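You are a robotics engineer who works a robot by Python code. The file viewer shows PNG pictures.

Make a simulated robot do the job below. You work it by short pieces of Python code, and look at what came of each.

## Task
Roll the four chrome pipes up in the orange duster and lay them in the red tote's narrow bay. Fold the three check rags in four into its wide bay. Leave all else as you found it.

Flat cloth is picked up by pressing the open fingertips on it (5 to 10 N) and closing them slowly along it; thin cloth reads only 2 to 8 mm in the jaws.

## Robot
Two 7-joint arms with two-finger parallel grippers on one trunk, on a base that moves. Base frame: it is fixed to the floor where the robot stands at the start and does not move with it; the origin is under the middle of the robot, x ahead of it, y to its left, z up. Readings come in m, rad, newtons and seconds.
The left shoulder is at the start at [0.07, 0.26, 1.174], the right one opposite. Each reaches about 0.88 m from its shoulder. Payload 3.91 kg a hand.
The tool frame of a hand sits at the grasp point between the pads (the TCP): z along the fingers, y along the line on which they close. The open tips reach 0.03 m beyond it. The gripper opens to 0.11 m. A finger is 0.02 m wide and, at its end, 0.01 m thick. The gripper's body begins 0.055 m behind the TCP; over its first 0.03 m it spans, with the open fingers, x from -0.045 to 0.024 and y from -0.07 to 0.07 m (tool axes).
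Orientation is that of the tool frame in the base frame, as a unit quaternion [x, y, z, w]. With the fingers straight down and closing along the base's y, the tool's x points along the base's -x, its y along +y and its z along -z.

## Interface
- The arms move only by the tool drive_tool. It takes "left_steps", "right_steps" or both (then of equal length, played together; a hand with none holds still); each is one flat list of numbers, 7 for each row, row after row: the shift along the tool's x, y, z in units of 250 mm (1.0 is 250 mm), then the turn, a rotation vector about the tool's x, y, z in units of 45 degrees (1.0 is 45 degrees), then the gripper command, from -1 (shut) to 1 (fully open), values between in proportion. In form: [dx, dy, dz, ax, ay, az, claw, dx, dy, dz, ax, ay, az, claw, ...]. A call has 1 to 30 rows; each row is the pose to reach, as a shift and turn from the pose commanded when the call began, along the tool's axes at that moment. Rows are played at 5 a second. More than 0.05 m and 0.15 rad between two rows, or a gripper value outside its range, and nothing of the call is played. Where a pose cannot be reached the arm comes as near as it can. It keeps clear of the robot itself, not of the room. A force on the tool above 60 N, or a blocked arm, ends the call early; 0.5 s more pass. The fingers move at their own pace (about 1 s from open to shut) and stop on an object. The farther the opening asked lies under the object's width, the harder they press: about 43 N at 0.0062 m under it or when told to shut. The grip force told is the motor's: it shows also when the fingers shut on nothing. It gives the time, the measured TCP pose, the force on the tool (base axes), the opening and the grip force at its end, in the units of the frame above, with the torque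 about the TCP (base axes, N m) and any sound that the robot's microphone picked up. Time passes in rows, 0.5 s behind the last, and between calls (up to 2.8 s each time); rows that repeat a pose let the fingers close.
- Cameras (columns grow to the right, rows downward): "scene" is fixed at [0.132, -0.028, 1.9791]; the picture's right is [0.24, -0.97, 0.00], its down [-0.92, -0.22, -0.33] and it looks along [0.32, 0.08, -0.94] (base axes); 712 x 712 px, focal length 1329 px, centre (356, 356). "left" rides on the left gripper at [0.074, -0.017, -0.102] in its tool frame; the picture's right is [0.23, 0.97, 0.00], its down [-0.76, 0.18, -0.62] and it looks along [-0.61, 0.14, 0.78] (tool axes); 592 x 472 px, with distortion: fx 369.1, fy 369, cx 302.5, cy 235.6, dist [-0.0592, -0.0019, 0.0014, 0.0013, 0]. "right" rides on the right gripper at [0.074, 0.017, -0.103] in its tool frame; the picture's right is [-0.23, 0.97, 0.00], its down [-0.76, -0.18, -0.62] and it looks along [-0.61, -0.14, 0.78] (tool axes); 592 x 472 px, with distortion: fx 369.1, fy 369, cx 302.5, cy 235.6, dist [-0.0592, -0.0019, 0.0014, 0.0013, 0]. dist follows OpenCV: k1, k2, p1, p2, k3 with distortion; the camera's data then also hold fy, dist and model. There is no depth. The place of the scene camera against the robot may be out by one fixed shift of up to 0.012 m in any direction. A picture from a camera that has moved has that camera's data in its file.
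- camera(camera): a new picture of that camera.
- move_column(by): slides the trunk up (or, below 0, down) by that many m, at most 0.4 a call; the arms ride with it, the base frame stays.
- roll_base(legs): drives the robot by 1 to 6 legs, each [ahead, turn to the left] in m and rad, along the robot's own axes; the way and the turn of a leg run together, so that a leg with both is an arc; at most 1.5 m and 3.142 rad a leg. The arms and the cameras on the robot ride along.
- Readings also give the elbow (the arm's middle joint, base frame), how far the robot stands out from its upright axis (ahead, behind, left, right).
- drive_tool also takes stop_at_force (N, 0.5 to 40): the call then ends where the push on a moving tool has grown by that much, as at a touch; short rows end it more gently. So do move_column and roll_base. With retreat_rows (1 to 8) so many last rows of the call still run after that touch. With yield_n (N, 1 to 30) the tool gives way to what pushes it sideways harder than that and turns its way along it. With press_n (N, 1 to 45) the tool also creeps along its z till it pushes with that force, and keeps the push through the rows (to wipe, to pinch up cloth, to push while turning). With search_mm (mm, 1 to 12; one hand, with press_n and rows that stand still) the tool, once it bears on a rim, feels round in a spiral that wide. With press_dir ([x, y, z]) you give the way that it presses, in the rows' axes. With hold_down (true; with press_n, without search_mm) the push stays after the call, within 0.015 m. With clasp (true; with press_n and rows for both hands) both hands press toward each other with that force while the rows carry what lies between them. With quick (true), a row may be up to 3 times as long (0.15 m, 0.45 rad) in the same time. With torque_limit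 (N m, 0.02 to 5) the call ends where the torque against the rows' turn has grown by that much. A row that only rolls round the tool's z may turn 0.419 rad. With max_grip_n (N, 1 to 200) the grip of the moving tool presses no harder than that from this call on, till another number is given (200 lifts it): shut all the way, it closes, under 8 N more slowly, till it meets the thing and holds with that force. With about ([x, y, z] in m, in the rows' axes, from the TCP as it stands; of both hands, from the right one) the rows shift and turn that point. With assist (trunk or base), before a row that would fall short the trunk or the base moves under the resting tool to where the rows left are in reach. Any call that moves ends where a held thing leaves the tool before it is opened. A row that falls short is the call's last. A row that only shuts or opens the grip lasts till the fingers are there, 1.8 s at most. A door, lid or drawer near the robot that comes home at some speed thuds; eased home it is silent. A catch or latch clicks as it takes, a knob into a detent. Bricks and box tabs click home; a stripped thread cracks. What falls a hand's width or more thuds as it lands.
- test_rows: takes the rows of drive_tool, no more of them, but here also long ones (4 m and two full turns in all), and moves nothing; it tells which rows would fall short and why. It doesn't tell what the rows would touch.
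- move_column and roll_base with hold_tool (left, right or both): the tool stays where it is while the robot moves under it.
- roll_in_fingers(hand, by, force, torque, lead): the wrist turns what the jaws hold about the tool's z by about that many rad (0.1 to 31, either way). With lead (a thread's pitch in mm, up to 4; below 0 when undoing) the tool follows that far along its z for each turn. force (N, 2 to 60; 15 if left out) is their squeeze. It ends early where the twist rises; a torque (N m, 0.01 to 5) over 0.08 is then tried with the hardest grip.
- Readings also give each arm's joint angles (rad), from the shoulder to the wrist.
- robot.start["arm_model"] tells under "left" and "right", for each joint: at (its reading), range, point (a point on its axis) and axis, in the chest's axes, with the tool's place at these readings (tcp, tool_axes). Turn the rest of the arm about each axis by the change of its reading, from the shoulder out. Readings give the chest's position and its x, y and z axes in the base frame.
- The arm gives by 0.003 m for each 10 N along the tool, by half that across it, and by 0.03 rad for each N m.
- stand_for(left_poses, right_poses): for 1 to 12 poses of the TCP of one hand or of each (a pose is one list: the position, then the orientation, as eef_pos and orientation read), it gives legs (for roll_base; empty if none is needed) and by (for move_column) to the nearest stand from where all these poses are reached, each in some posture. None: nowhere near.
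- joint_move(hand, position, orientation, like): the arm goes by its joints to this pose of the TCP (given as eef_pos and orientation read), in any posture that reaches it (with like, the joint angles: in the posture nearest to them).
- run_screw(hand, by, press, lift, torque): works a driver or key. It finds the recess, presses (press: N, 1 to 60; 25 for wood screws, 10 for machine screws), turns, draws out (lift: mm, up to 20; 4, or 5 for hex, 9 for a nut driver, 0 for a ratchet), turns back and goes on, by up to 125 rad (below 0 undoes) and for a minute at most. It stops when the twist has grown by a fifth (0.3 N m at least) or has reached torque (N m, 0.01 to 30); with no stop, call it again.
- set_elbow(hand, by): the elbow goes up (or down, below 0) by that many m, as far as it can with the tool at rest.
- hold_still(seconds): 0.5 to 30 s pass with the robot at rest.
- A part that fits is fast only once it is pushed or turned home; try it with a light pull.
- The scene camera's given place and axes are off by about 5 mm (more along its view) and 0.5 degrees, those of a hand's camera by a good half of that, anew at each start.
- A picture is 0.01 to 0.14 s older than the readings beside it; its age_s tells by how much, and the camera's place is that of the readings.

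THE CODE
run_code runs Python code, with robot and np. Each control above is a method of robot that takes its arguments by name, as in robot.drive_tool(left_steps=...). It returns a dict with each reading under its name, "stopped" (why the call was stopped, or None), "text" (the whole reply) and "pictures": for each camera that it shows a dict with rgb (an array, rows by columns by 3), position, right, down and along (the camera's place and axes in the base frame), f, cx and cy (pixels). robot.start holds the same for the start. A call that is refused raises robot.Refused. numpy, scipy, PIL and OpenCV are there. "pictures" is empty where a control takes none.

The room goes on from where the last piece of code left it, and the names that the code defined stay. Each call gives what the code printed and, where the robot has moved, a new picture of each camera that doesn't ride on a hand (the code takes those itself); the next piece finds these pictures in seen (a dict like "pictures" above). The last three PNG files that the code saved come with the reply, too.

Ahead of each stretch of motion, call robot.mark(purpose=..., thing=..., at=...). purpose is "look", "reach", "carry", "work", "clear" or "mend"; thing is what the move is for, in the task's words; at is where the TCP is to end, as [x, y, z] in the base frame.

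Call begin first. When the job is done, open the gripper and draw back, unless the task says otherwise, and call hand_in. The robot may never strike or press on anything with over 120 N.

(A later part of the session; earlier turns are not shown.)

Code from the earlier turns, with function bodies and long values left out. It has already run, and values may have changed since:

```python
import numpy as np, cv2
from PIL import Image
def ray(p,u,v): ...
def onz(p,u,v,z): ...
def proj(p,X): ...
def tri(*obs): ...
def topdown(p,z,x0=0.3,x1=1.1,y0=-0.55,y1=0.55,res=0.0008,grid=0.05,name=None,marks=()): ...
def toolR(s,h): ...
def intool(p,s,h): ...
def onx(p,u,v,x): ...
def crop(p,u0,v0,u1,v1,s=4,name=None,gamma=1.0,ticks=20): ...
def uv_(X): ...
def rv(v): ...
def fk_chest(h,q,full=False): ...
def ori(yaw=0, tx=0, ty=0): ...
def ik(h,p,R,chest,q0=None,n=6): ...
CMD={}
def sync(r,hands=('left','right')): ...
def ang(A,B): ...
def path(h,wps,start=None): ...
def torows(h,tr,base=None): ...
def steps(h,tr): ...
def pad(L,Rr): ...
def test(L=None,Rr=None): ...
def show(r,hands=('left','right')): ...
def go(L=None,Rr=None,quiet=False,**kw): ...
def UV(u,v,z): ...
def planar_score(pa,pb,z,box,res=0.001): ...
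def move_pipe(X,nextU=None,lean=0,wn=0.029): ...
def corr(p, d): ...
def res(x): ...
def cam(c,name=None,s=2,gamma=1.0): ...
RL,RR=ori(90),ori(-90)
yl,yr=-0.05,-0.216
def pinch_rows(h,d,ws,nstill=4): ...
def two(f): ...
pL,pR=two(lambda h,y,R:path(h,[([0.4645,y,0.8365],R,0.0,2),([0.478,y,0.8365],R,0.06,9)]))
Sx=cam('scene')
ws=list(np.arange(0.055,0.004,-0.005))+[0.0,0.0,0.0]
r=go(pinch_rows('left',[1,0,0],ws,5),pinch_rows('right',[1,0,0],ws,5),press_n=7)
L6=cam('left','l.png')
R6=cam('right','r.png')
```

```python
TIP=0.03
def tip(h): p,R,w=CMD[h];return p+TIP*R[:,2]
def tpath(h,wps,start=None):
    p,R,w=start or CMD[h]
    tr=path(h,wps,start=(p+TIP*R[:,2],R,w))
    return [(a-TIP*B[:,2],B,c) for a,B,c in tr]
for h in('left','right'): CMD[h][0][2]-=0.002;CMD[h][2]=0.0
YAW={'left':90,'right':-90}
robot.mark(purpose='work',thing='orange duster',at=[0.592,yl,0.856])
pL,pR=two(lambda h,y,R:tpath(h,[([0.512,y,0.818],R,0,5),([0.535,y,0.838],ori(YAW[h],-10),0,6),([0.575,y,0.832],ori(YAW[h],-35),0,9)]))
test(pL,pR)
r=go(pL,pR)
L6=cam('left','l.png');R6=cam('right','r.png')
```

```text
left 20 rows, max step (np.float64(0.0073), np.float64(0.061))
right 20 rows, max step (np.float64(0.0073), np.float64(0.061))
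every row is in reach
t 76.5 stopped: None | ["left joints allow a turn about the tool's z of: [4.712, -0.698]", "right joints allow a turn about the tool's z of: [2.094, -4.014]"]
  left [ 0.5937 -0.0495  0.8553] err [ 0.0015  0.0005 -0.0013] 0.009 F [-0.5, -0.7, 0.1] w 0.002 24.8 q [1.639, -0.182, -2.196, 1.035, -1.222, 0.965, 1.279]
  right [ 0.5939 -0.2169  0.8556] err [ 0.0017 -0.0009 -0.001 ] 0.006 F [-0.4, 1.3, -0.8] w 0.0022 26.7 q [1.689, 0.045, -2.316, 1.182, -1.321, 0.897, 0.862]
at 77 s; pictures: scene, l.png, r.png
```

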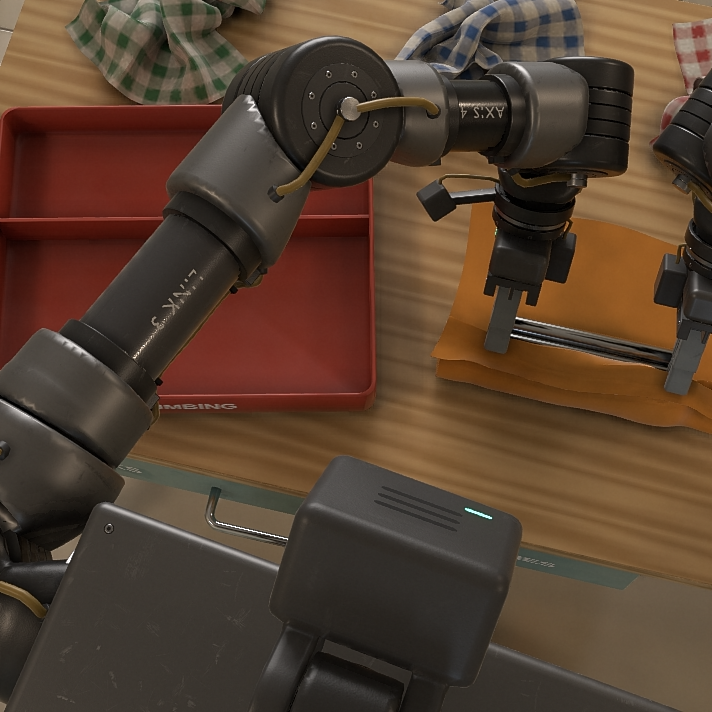

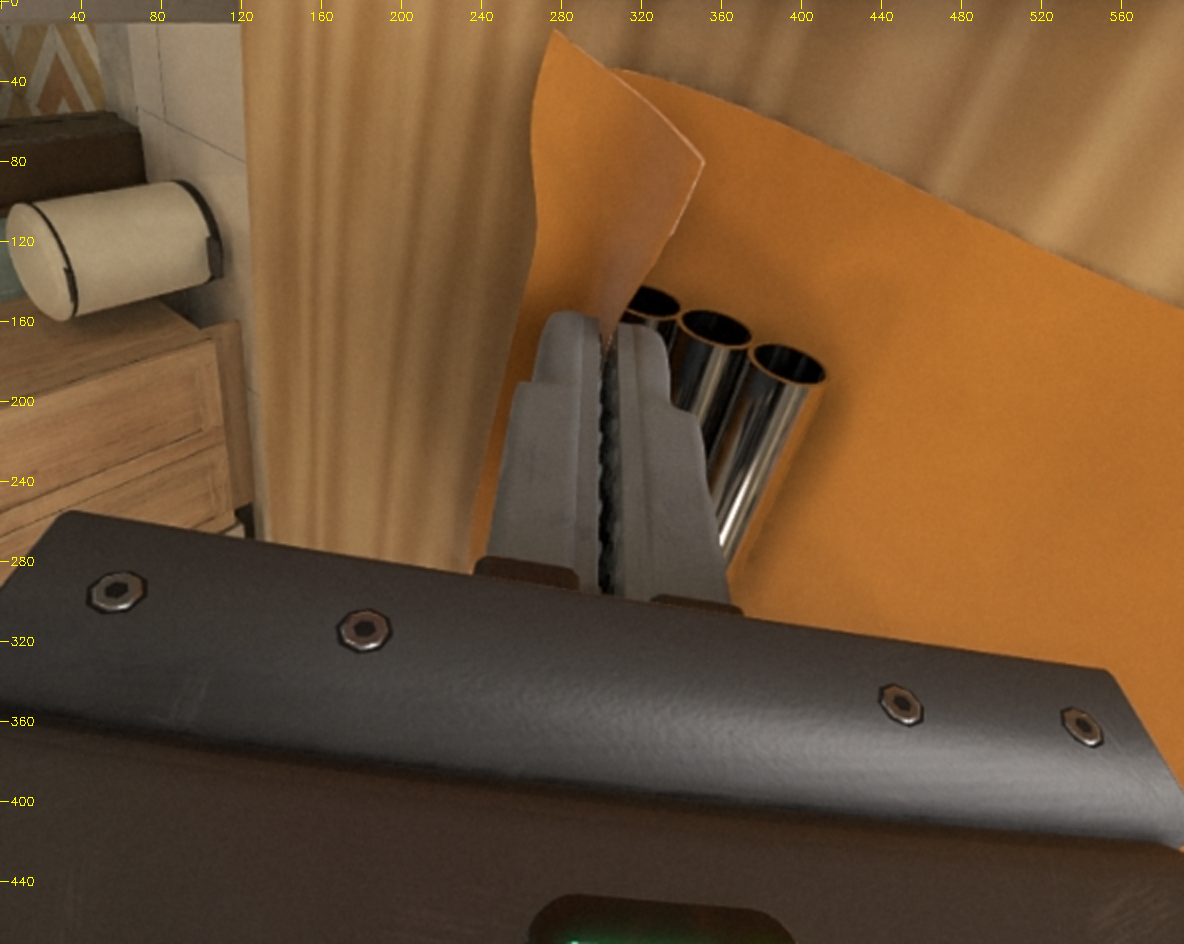

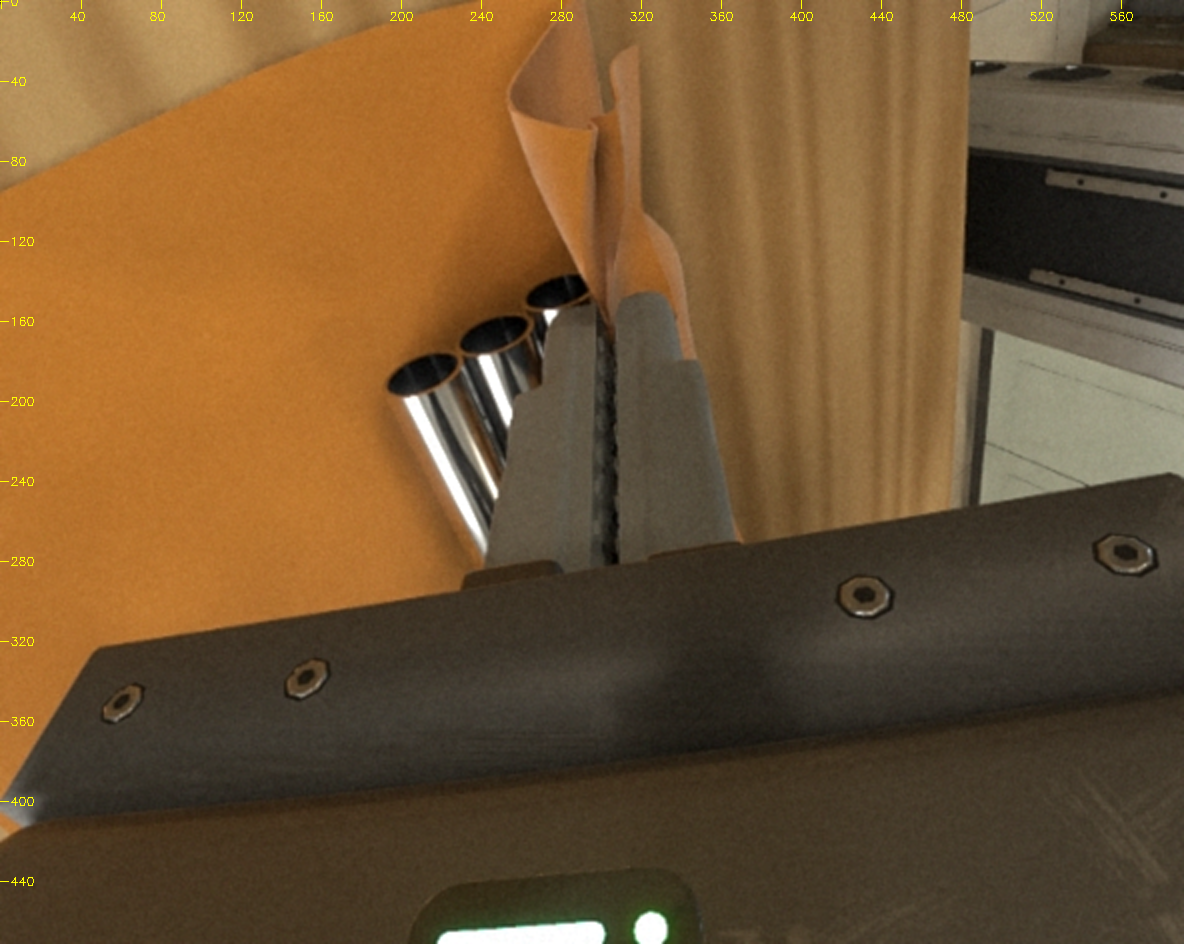

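```python
Sx=cam('scene');crop(Sx,400,190,712,460,s=4.5,name='a.png',gamma=0.8)
topdown(Sx,0.815,x0=0.45,x1=0.78,y0=-0.30,y1=0.06,res=0.0004,grid=0.02,name='c.png')
print('pipes L',[onz(L6,*q,0.8095)[:2] for q in[(320,152),(357,164),(393,182)]])
print('pipes R',[onz(R6,*q,0.8095)[:2] for q in[(280,146),(247,168),(211,187)]])
print('L corner',tri((L6,277,15),(Sx,431,354)),'fold',tri((L6,352,81),(Sx,448,320)))
print(proj(Sx,[tip('left'),tip('right')]))
```

```text
pipes L [array([ 0.5707, -0.044 ]), array([ 0.5893, -0.0411]), array([ 0.6069, -0.0409])]
pipes R [array([ 0.5763, -0.2214]), array([ 0.5942, -0.2195]), array([ 0.6117, -0.2196])]
L corner (array([0.5516, 0.0068, 0.8333]), [0.0001, 0.0001]) fold (array([ 0.5872, -0.0023,  0.8361]), [0.0012, 0.0012])
[[496.7362 345.0082]
 [675.7093 385.8858]]
at 77 s; pictures: a.png, c.png
```

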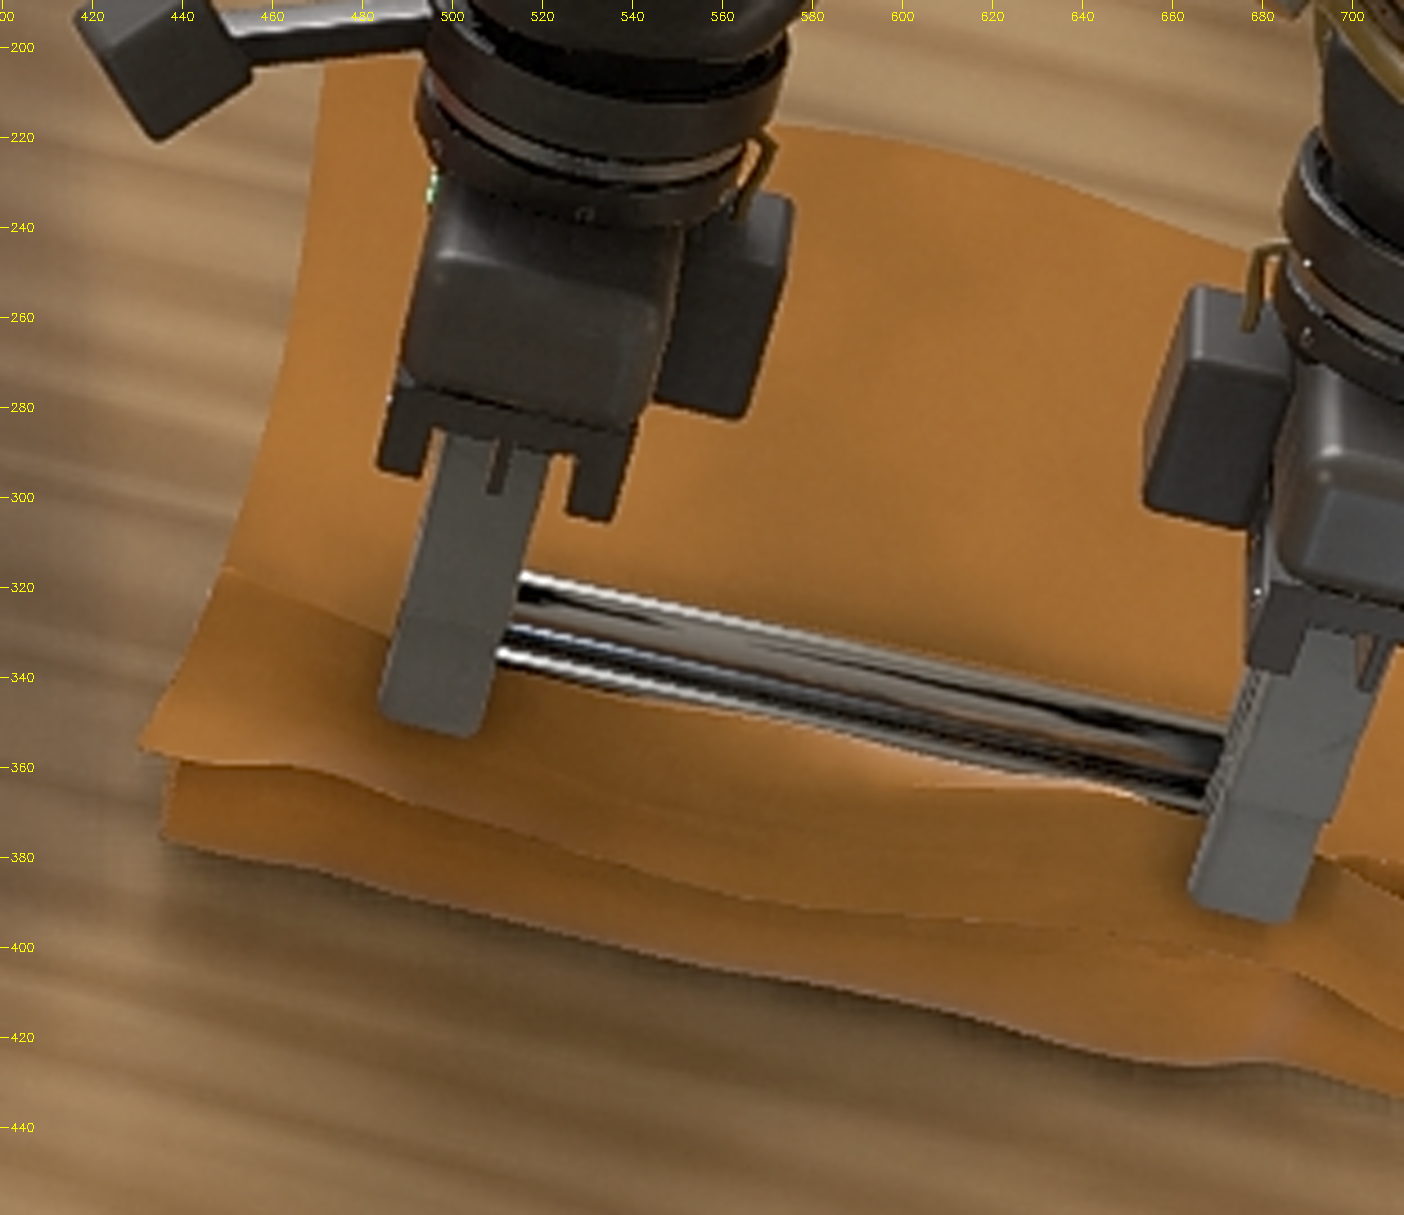

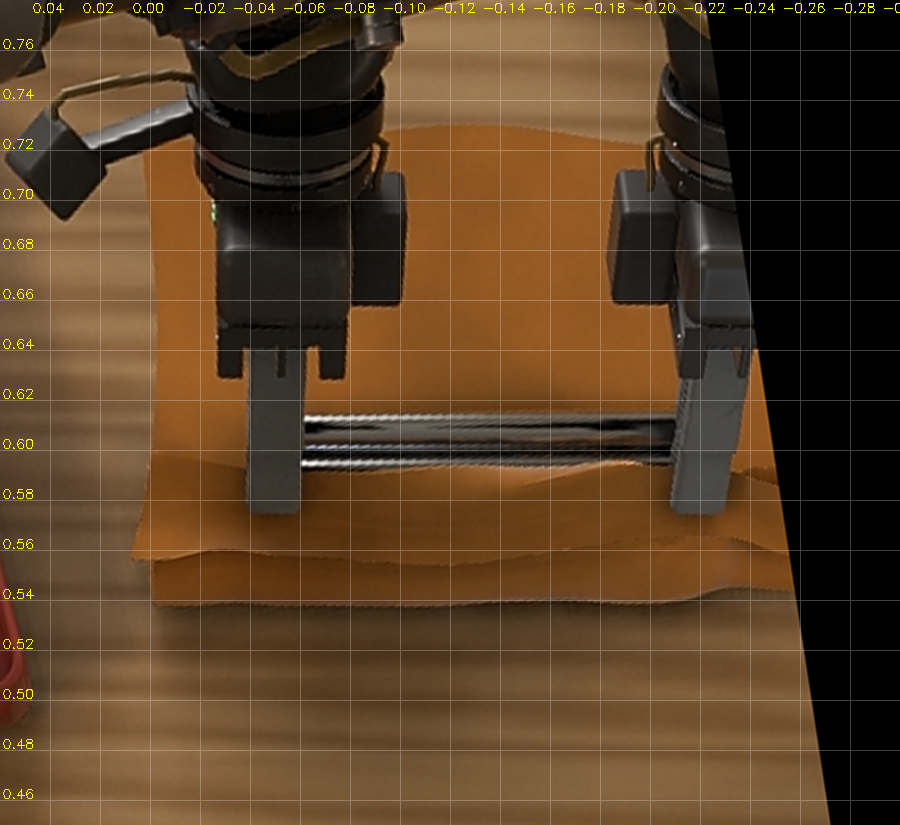

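```python
sync(r)
for h in('left','right'): CMD[h][2]=0.0
robot.mark(purpose='work',thing='orange duster',at=[0.635,yl,0.885])
pL,pR=two(lambda h,y,R:tpath(h,[([0.579,y,0.833],ori(YAW[h],-35),0.016,3),([0.60,y,0.833],ori(YAW[h],-30),0.02,5),([0.635,y,0.838],ori(YAW[h],-20),0.02,6),([0.64,y,0.875],ori(YAW[h],-10),0.03,5)]))
test(pL,pR)
r=go(pL,pR)
L6=cam('left','l.png');R6=cam('right','r.png')
Sx=cam('scene');crop(Sx,400,190,712,460,s=4,name='a.png',gamma=0.8)
```

```text
left 19 rows, max step (np.float64(0.0104), np.float64(0.042))
right 19 rows, max step (np.float64(0.0104), np.float64(0.042))
every row is in reach
t 81.1 stopped: None | ["left joints allow a turn about the tool's z of: [4.887, -1.571]", "right joints allow a turn about the tool's z of: [1.92, -4.363]"]
  left [ 0.6454 -0.0505  0.9049] err [ 0.0002 -0.0005  0.0004] 0.006 F [-0.2, -0.2, 0.1] w 0.031 0.0 q [1.796, -0.059, -2.042, 1.328, -1.154, 0.506, 1.503]
  right [ 0.6451 -0.2162  0.9052] err [-0.0001 -0.0002  0.0007] 0.002 F [-0.1, -0.1, -0.5] w 0.0306 0.1 q [1.843, 0.216, -2.133, 1.491, -1.164, 0.461, 1.136]
at 81 s; pictures: scene, l.png, r.png, a.png
```

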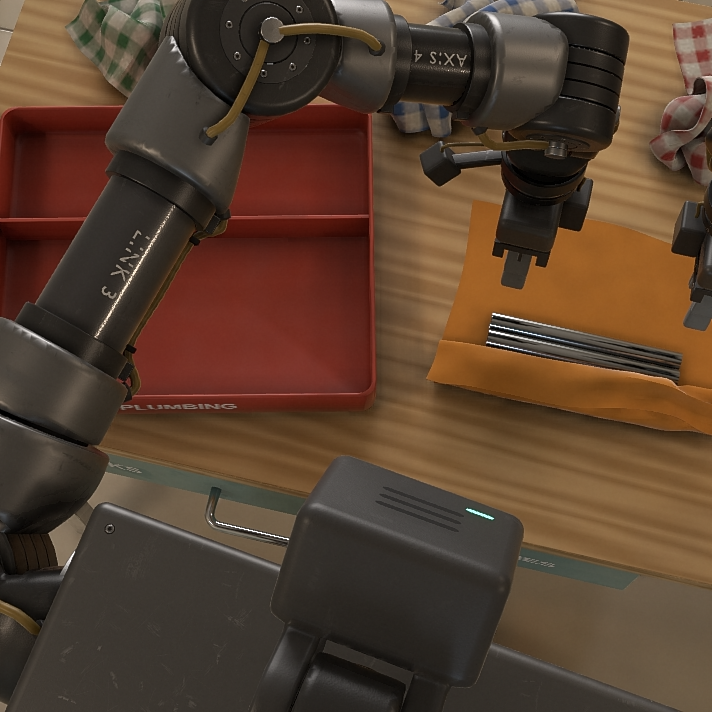

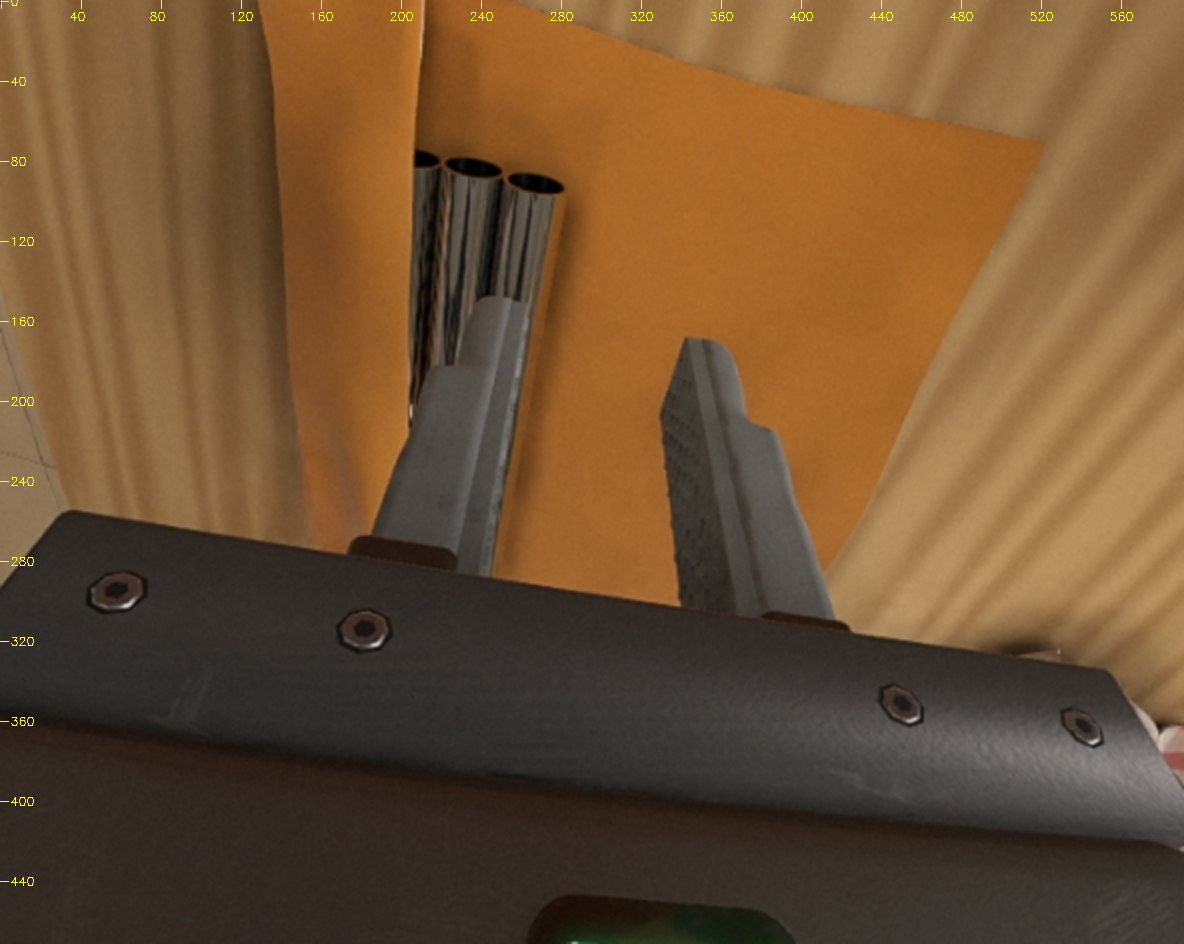

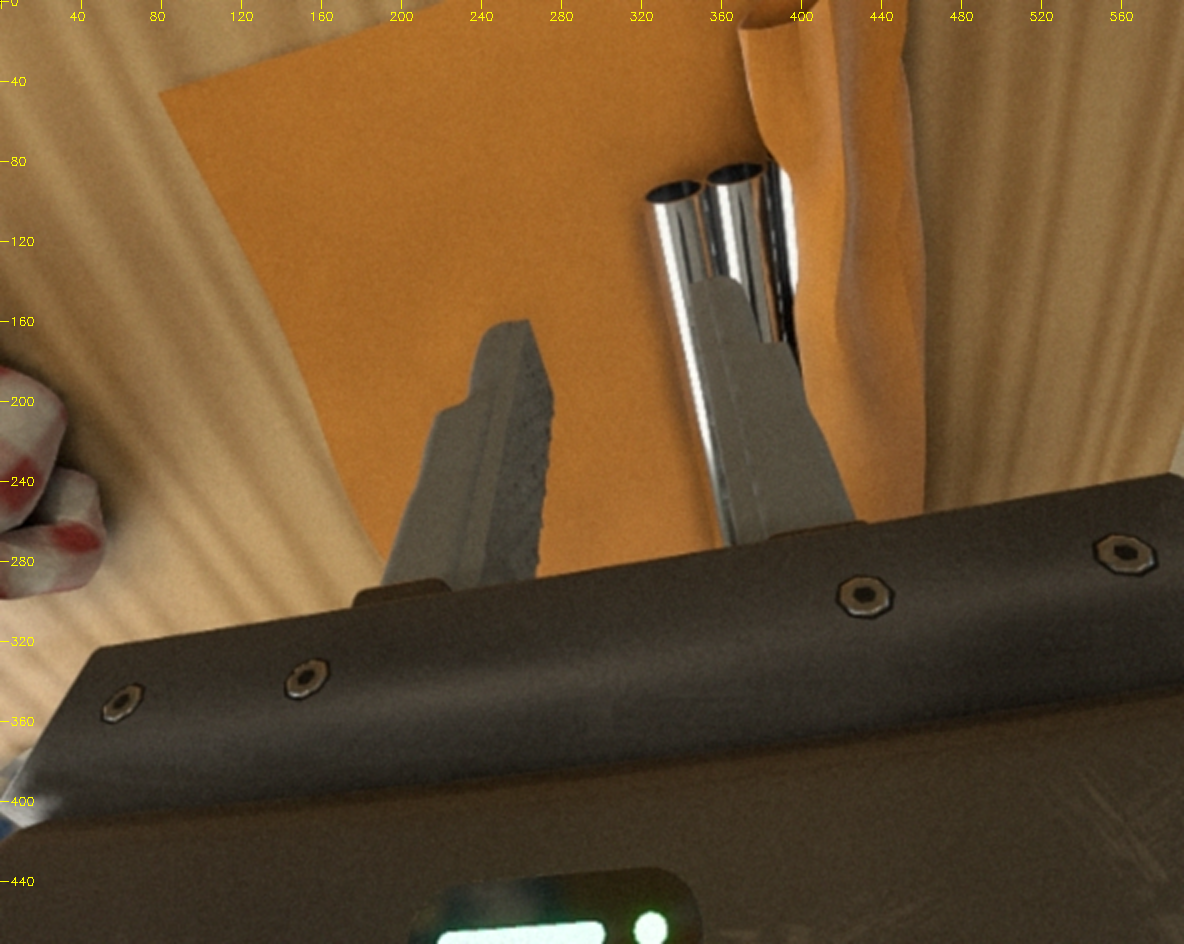

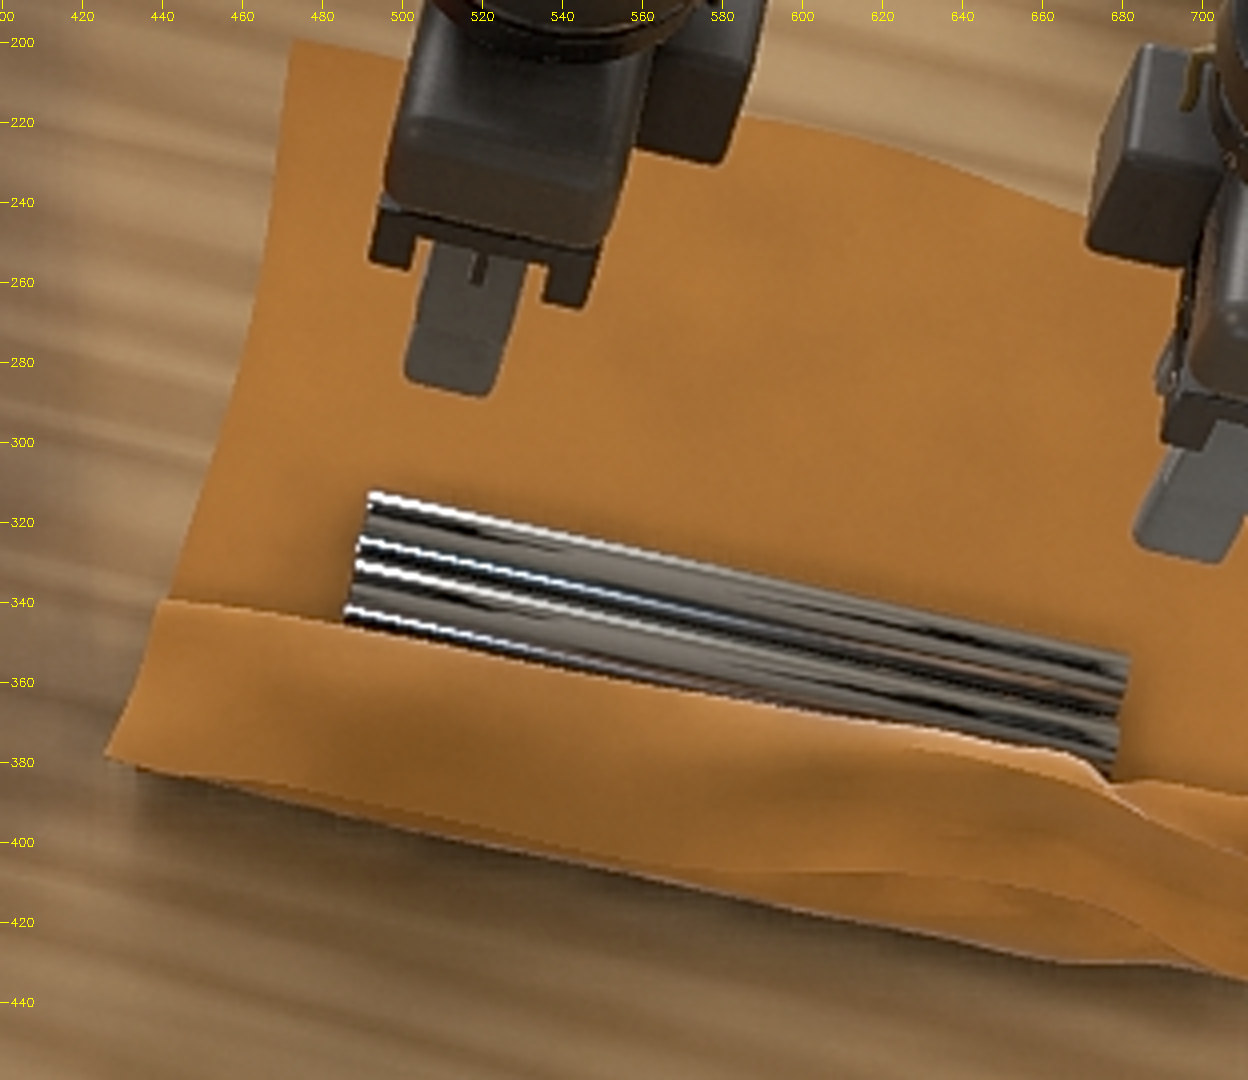

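```python
def curve_on_plane_pair(pa,pts_a,pb,pts_b):
    # for each pixel of curve a, find where its ray meets the surface swept by curve b
    out=[];B=np.array(pts_b,float)
    t=np.r_[0,np.cumsum(np.linalg.norm(np.diff(B,axis=0),axis=1))];tt=np.linspace(0,t[-1],300)
    Bd=np.stack([np.interp(tt,t,B[:,0]),np.interp(tt,t,B[:,1])],1)
    for u,v in pts_a:
        best=None
        for z in np.arange(0.795,0.90,0.0005):
            X=onz(pa,u,v,z);d=np.linalg.norm(Bd-proj(pb,X)[0],axis=1).min()
            if best is None or d<best[0]: best=(d,X)
        out.append(best[1].round(4));print((u,v),best[1].round(4),round(best[0],1))
    return out
print('edge L');curve_on_plane_pair(L6,[(129,2),(136,50),(140,120),(146,200),(152,260)],Sx,[(426,378),(460,385),(490,392),(530,400),(570,406),(600,407.5),(640,408),(670,413),(700,429)])
print('crease L');curve_on_plane_pair(L6,[(212,2),(208,50),(206,120),(205,200)],Sx,[(439,339.5),(485,345),(530,354),(570,361),(610,368),(650,374),(670,379)])
crop(L6,60,0,300,300,s=4,name='b.png',gamma=0.8);crop(R6,320,0,520,280,s=4,name='c.png',gamma=0.8)
e=Sx['rgb'][320:450,410:712].astype(float);g=e[...,0]*0.5+e[...,1]*0.5
g=cv2.resize(g,None,fx=4.5,fy=4.5,interpolation=cv2.INTER_CUBIC);g=np.clip((g-cv2.GaussianBlur(g,(0,0),25))*7+128,0,255).astype(np.uint8);Image.fromarray(g).save('a.png')
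```

```text
edge L
(129, 2) [ 0.5333 -0.0112  0.8185] 0.4
(136, 50) [ 0.5348 -0.0344  0.8155] 0.2
(140, 120) [ 0.5356 -0.074   0.815 ] 0.2
(146, 200) [ 0.5389 -0.1293  0.8175] 0.3
(152, 260) [ 0.5458 -0.1759  0.8255] 0.3
crease L
(212, 2) [ 0.5745 -0.0029  0.8155] 0.2
(208, 50) [ 0.5757 -0.0242  0.819 ] 0.3
(206, 120) [ 0.5779 -0.0607  0.82  ] 0.3
(205, 200) [ 0.5805 -0.1147  0.819 ] 0.1
at 81 s; pictures: b.png, c.png, a.png
```

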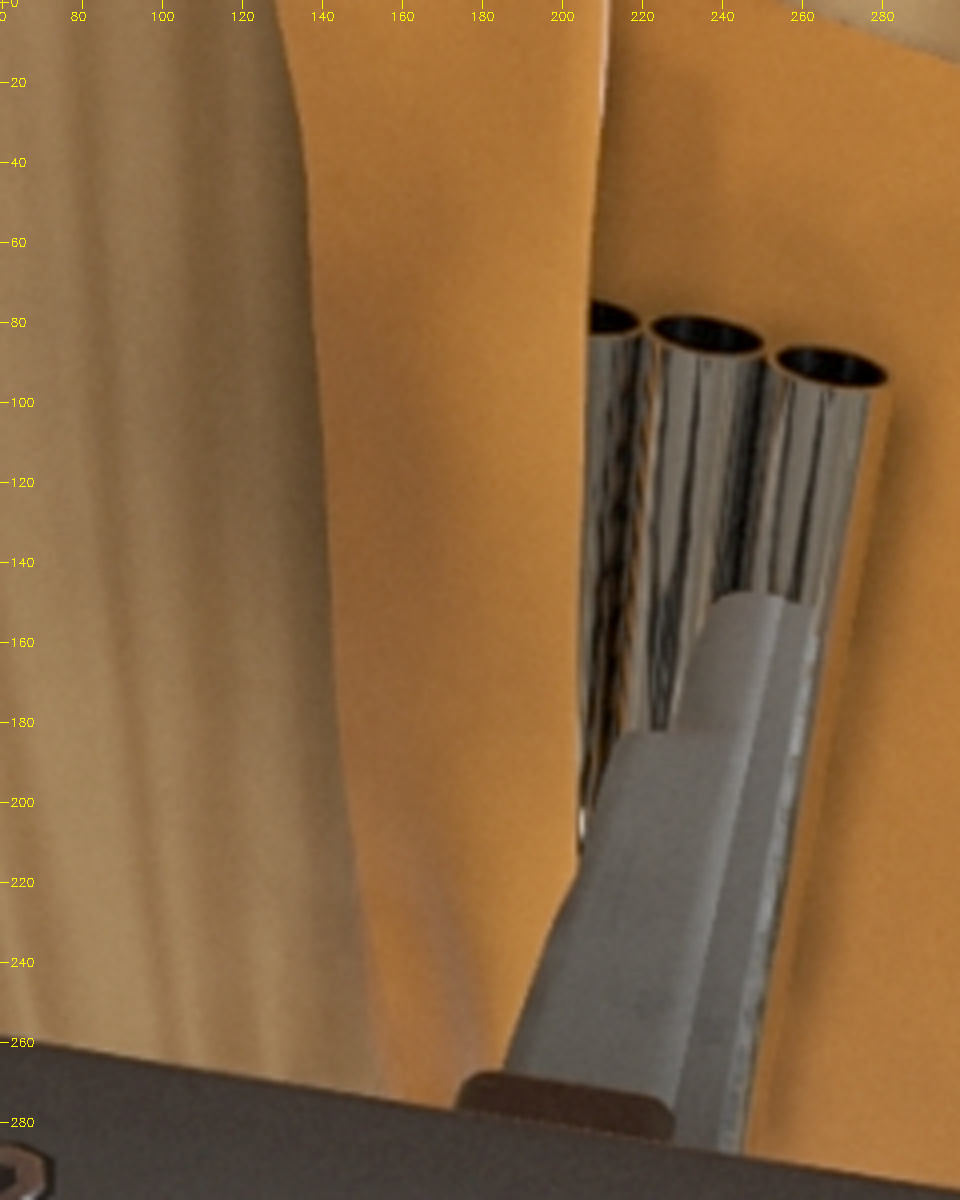

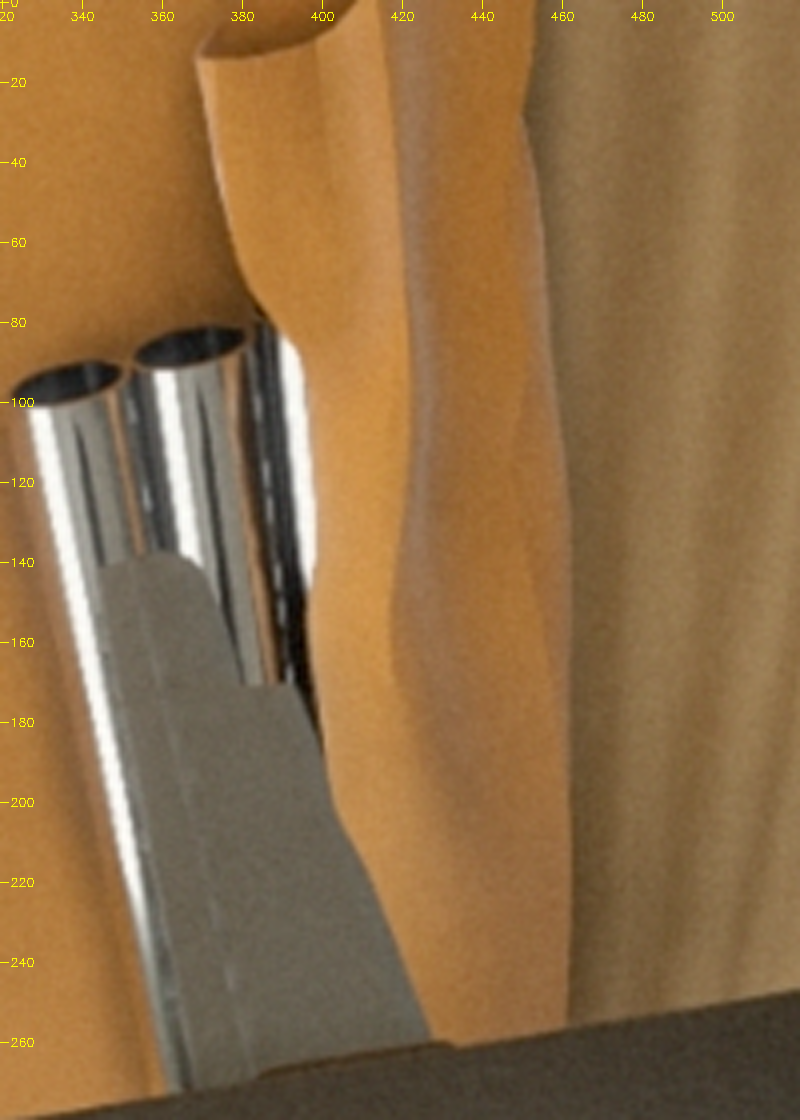

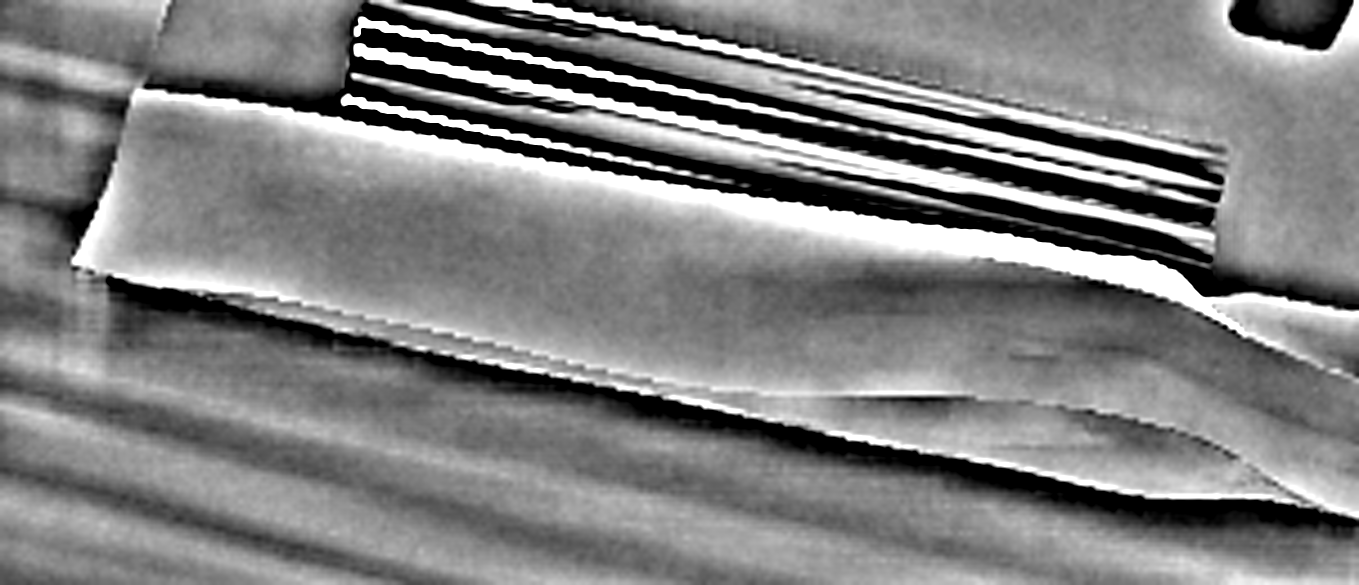

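```python
sync(r)
yl,yr=-0.012,-0.252
robot.mark(purpose='mend',thing='orange duster',at=[0.495,yl,0.84])
pL,pR=two(lambda h,y,R:tpath(h,[([0.545,y,0.868],ori(YAW[h],18),0.022,8),([0.512,y,0.84],ori(YAW[h],36),None,5),([0.517,y,0.818],ori(YAW[h],42),None,4)]))
test(pL,pR)
r=go(pL,pR)
L6=cam('left','l.png',gamma=0.8);R6=cam('right','r.png',gamma=0.8)
Sx=cam('scene');crop(Sx,400,290,712,480,s=4,name='a.png',gamma=0.8)
```

```text
left 17 rows, max step (np.float64(0.0176), np.float64(0.071))
right 17 rows, max step (np.float64(0.0174), np.float64(0.071))
left hand would fall short: row 13, 14, 15, 16, 17 (row 13: joint 2, 5 at its end (1 is at the shoulder); short by 0.009 m and 0.052 rad; the last pose is in reach with the trunk moved by 0.1 m; with assist the robot looks for a place from which the rows are in reach)
right hand would fall short: row 11, 12, 13, 14, 15, 16, 17 (row 11: joint 4 at its end (1 is at the shoulder); short by 0.006 m and 0.035 rad; another posture of the arm reaches the last pose; with assist the robot looks for a place from which the rows are in reach)
t 83.8 stopped: None | ['right hand out of reach, approached as far as the arm can: row 11 (row 11: joint 4 at its end (1 is at the shoulder); short by 0.006 m and 0.035 rad)', "left joints allow a turn about the tool's z of: [5.585, -0.175]", "right joints allow a turn about the tool's z of: [1.047, -4.887]"]
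  left [ 0.5041 -0.0122  0.8788] err [ 0.0072 -0.0002  0.0385] 0.211 F [-0.3, 0.5, -0.3] w 0.022 0.0 q [1.895, -0.365, -2.143, 2.281, -1.326, -0.414, 2.738]
  right [ 0.5089 -0.2517  0.8828] err [0.012  0.0003 0.0425] 0.244 F [-0.2, -0.2, -0.5] w 0.0216 0.1 q [1.951, 0.236, -2.454, 2.512, -0.955, -0.789, 1.958]
OFF ['left', 'right']
at 84 s; pictures: scene, l.png, r.png, a.png
```

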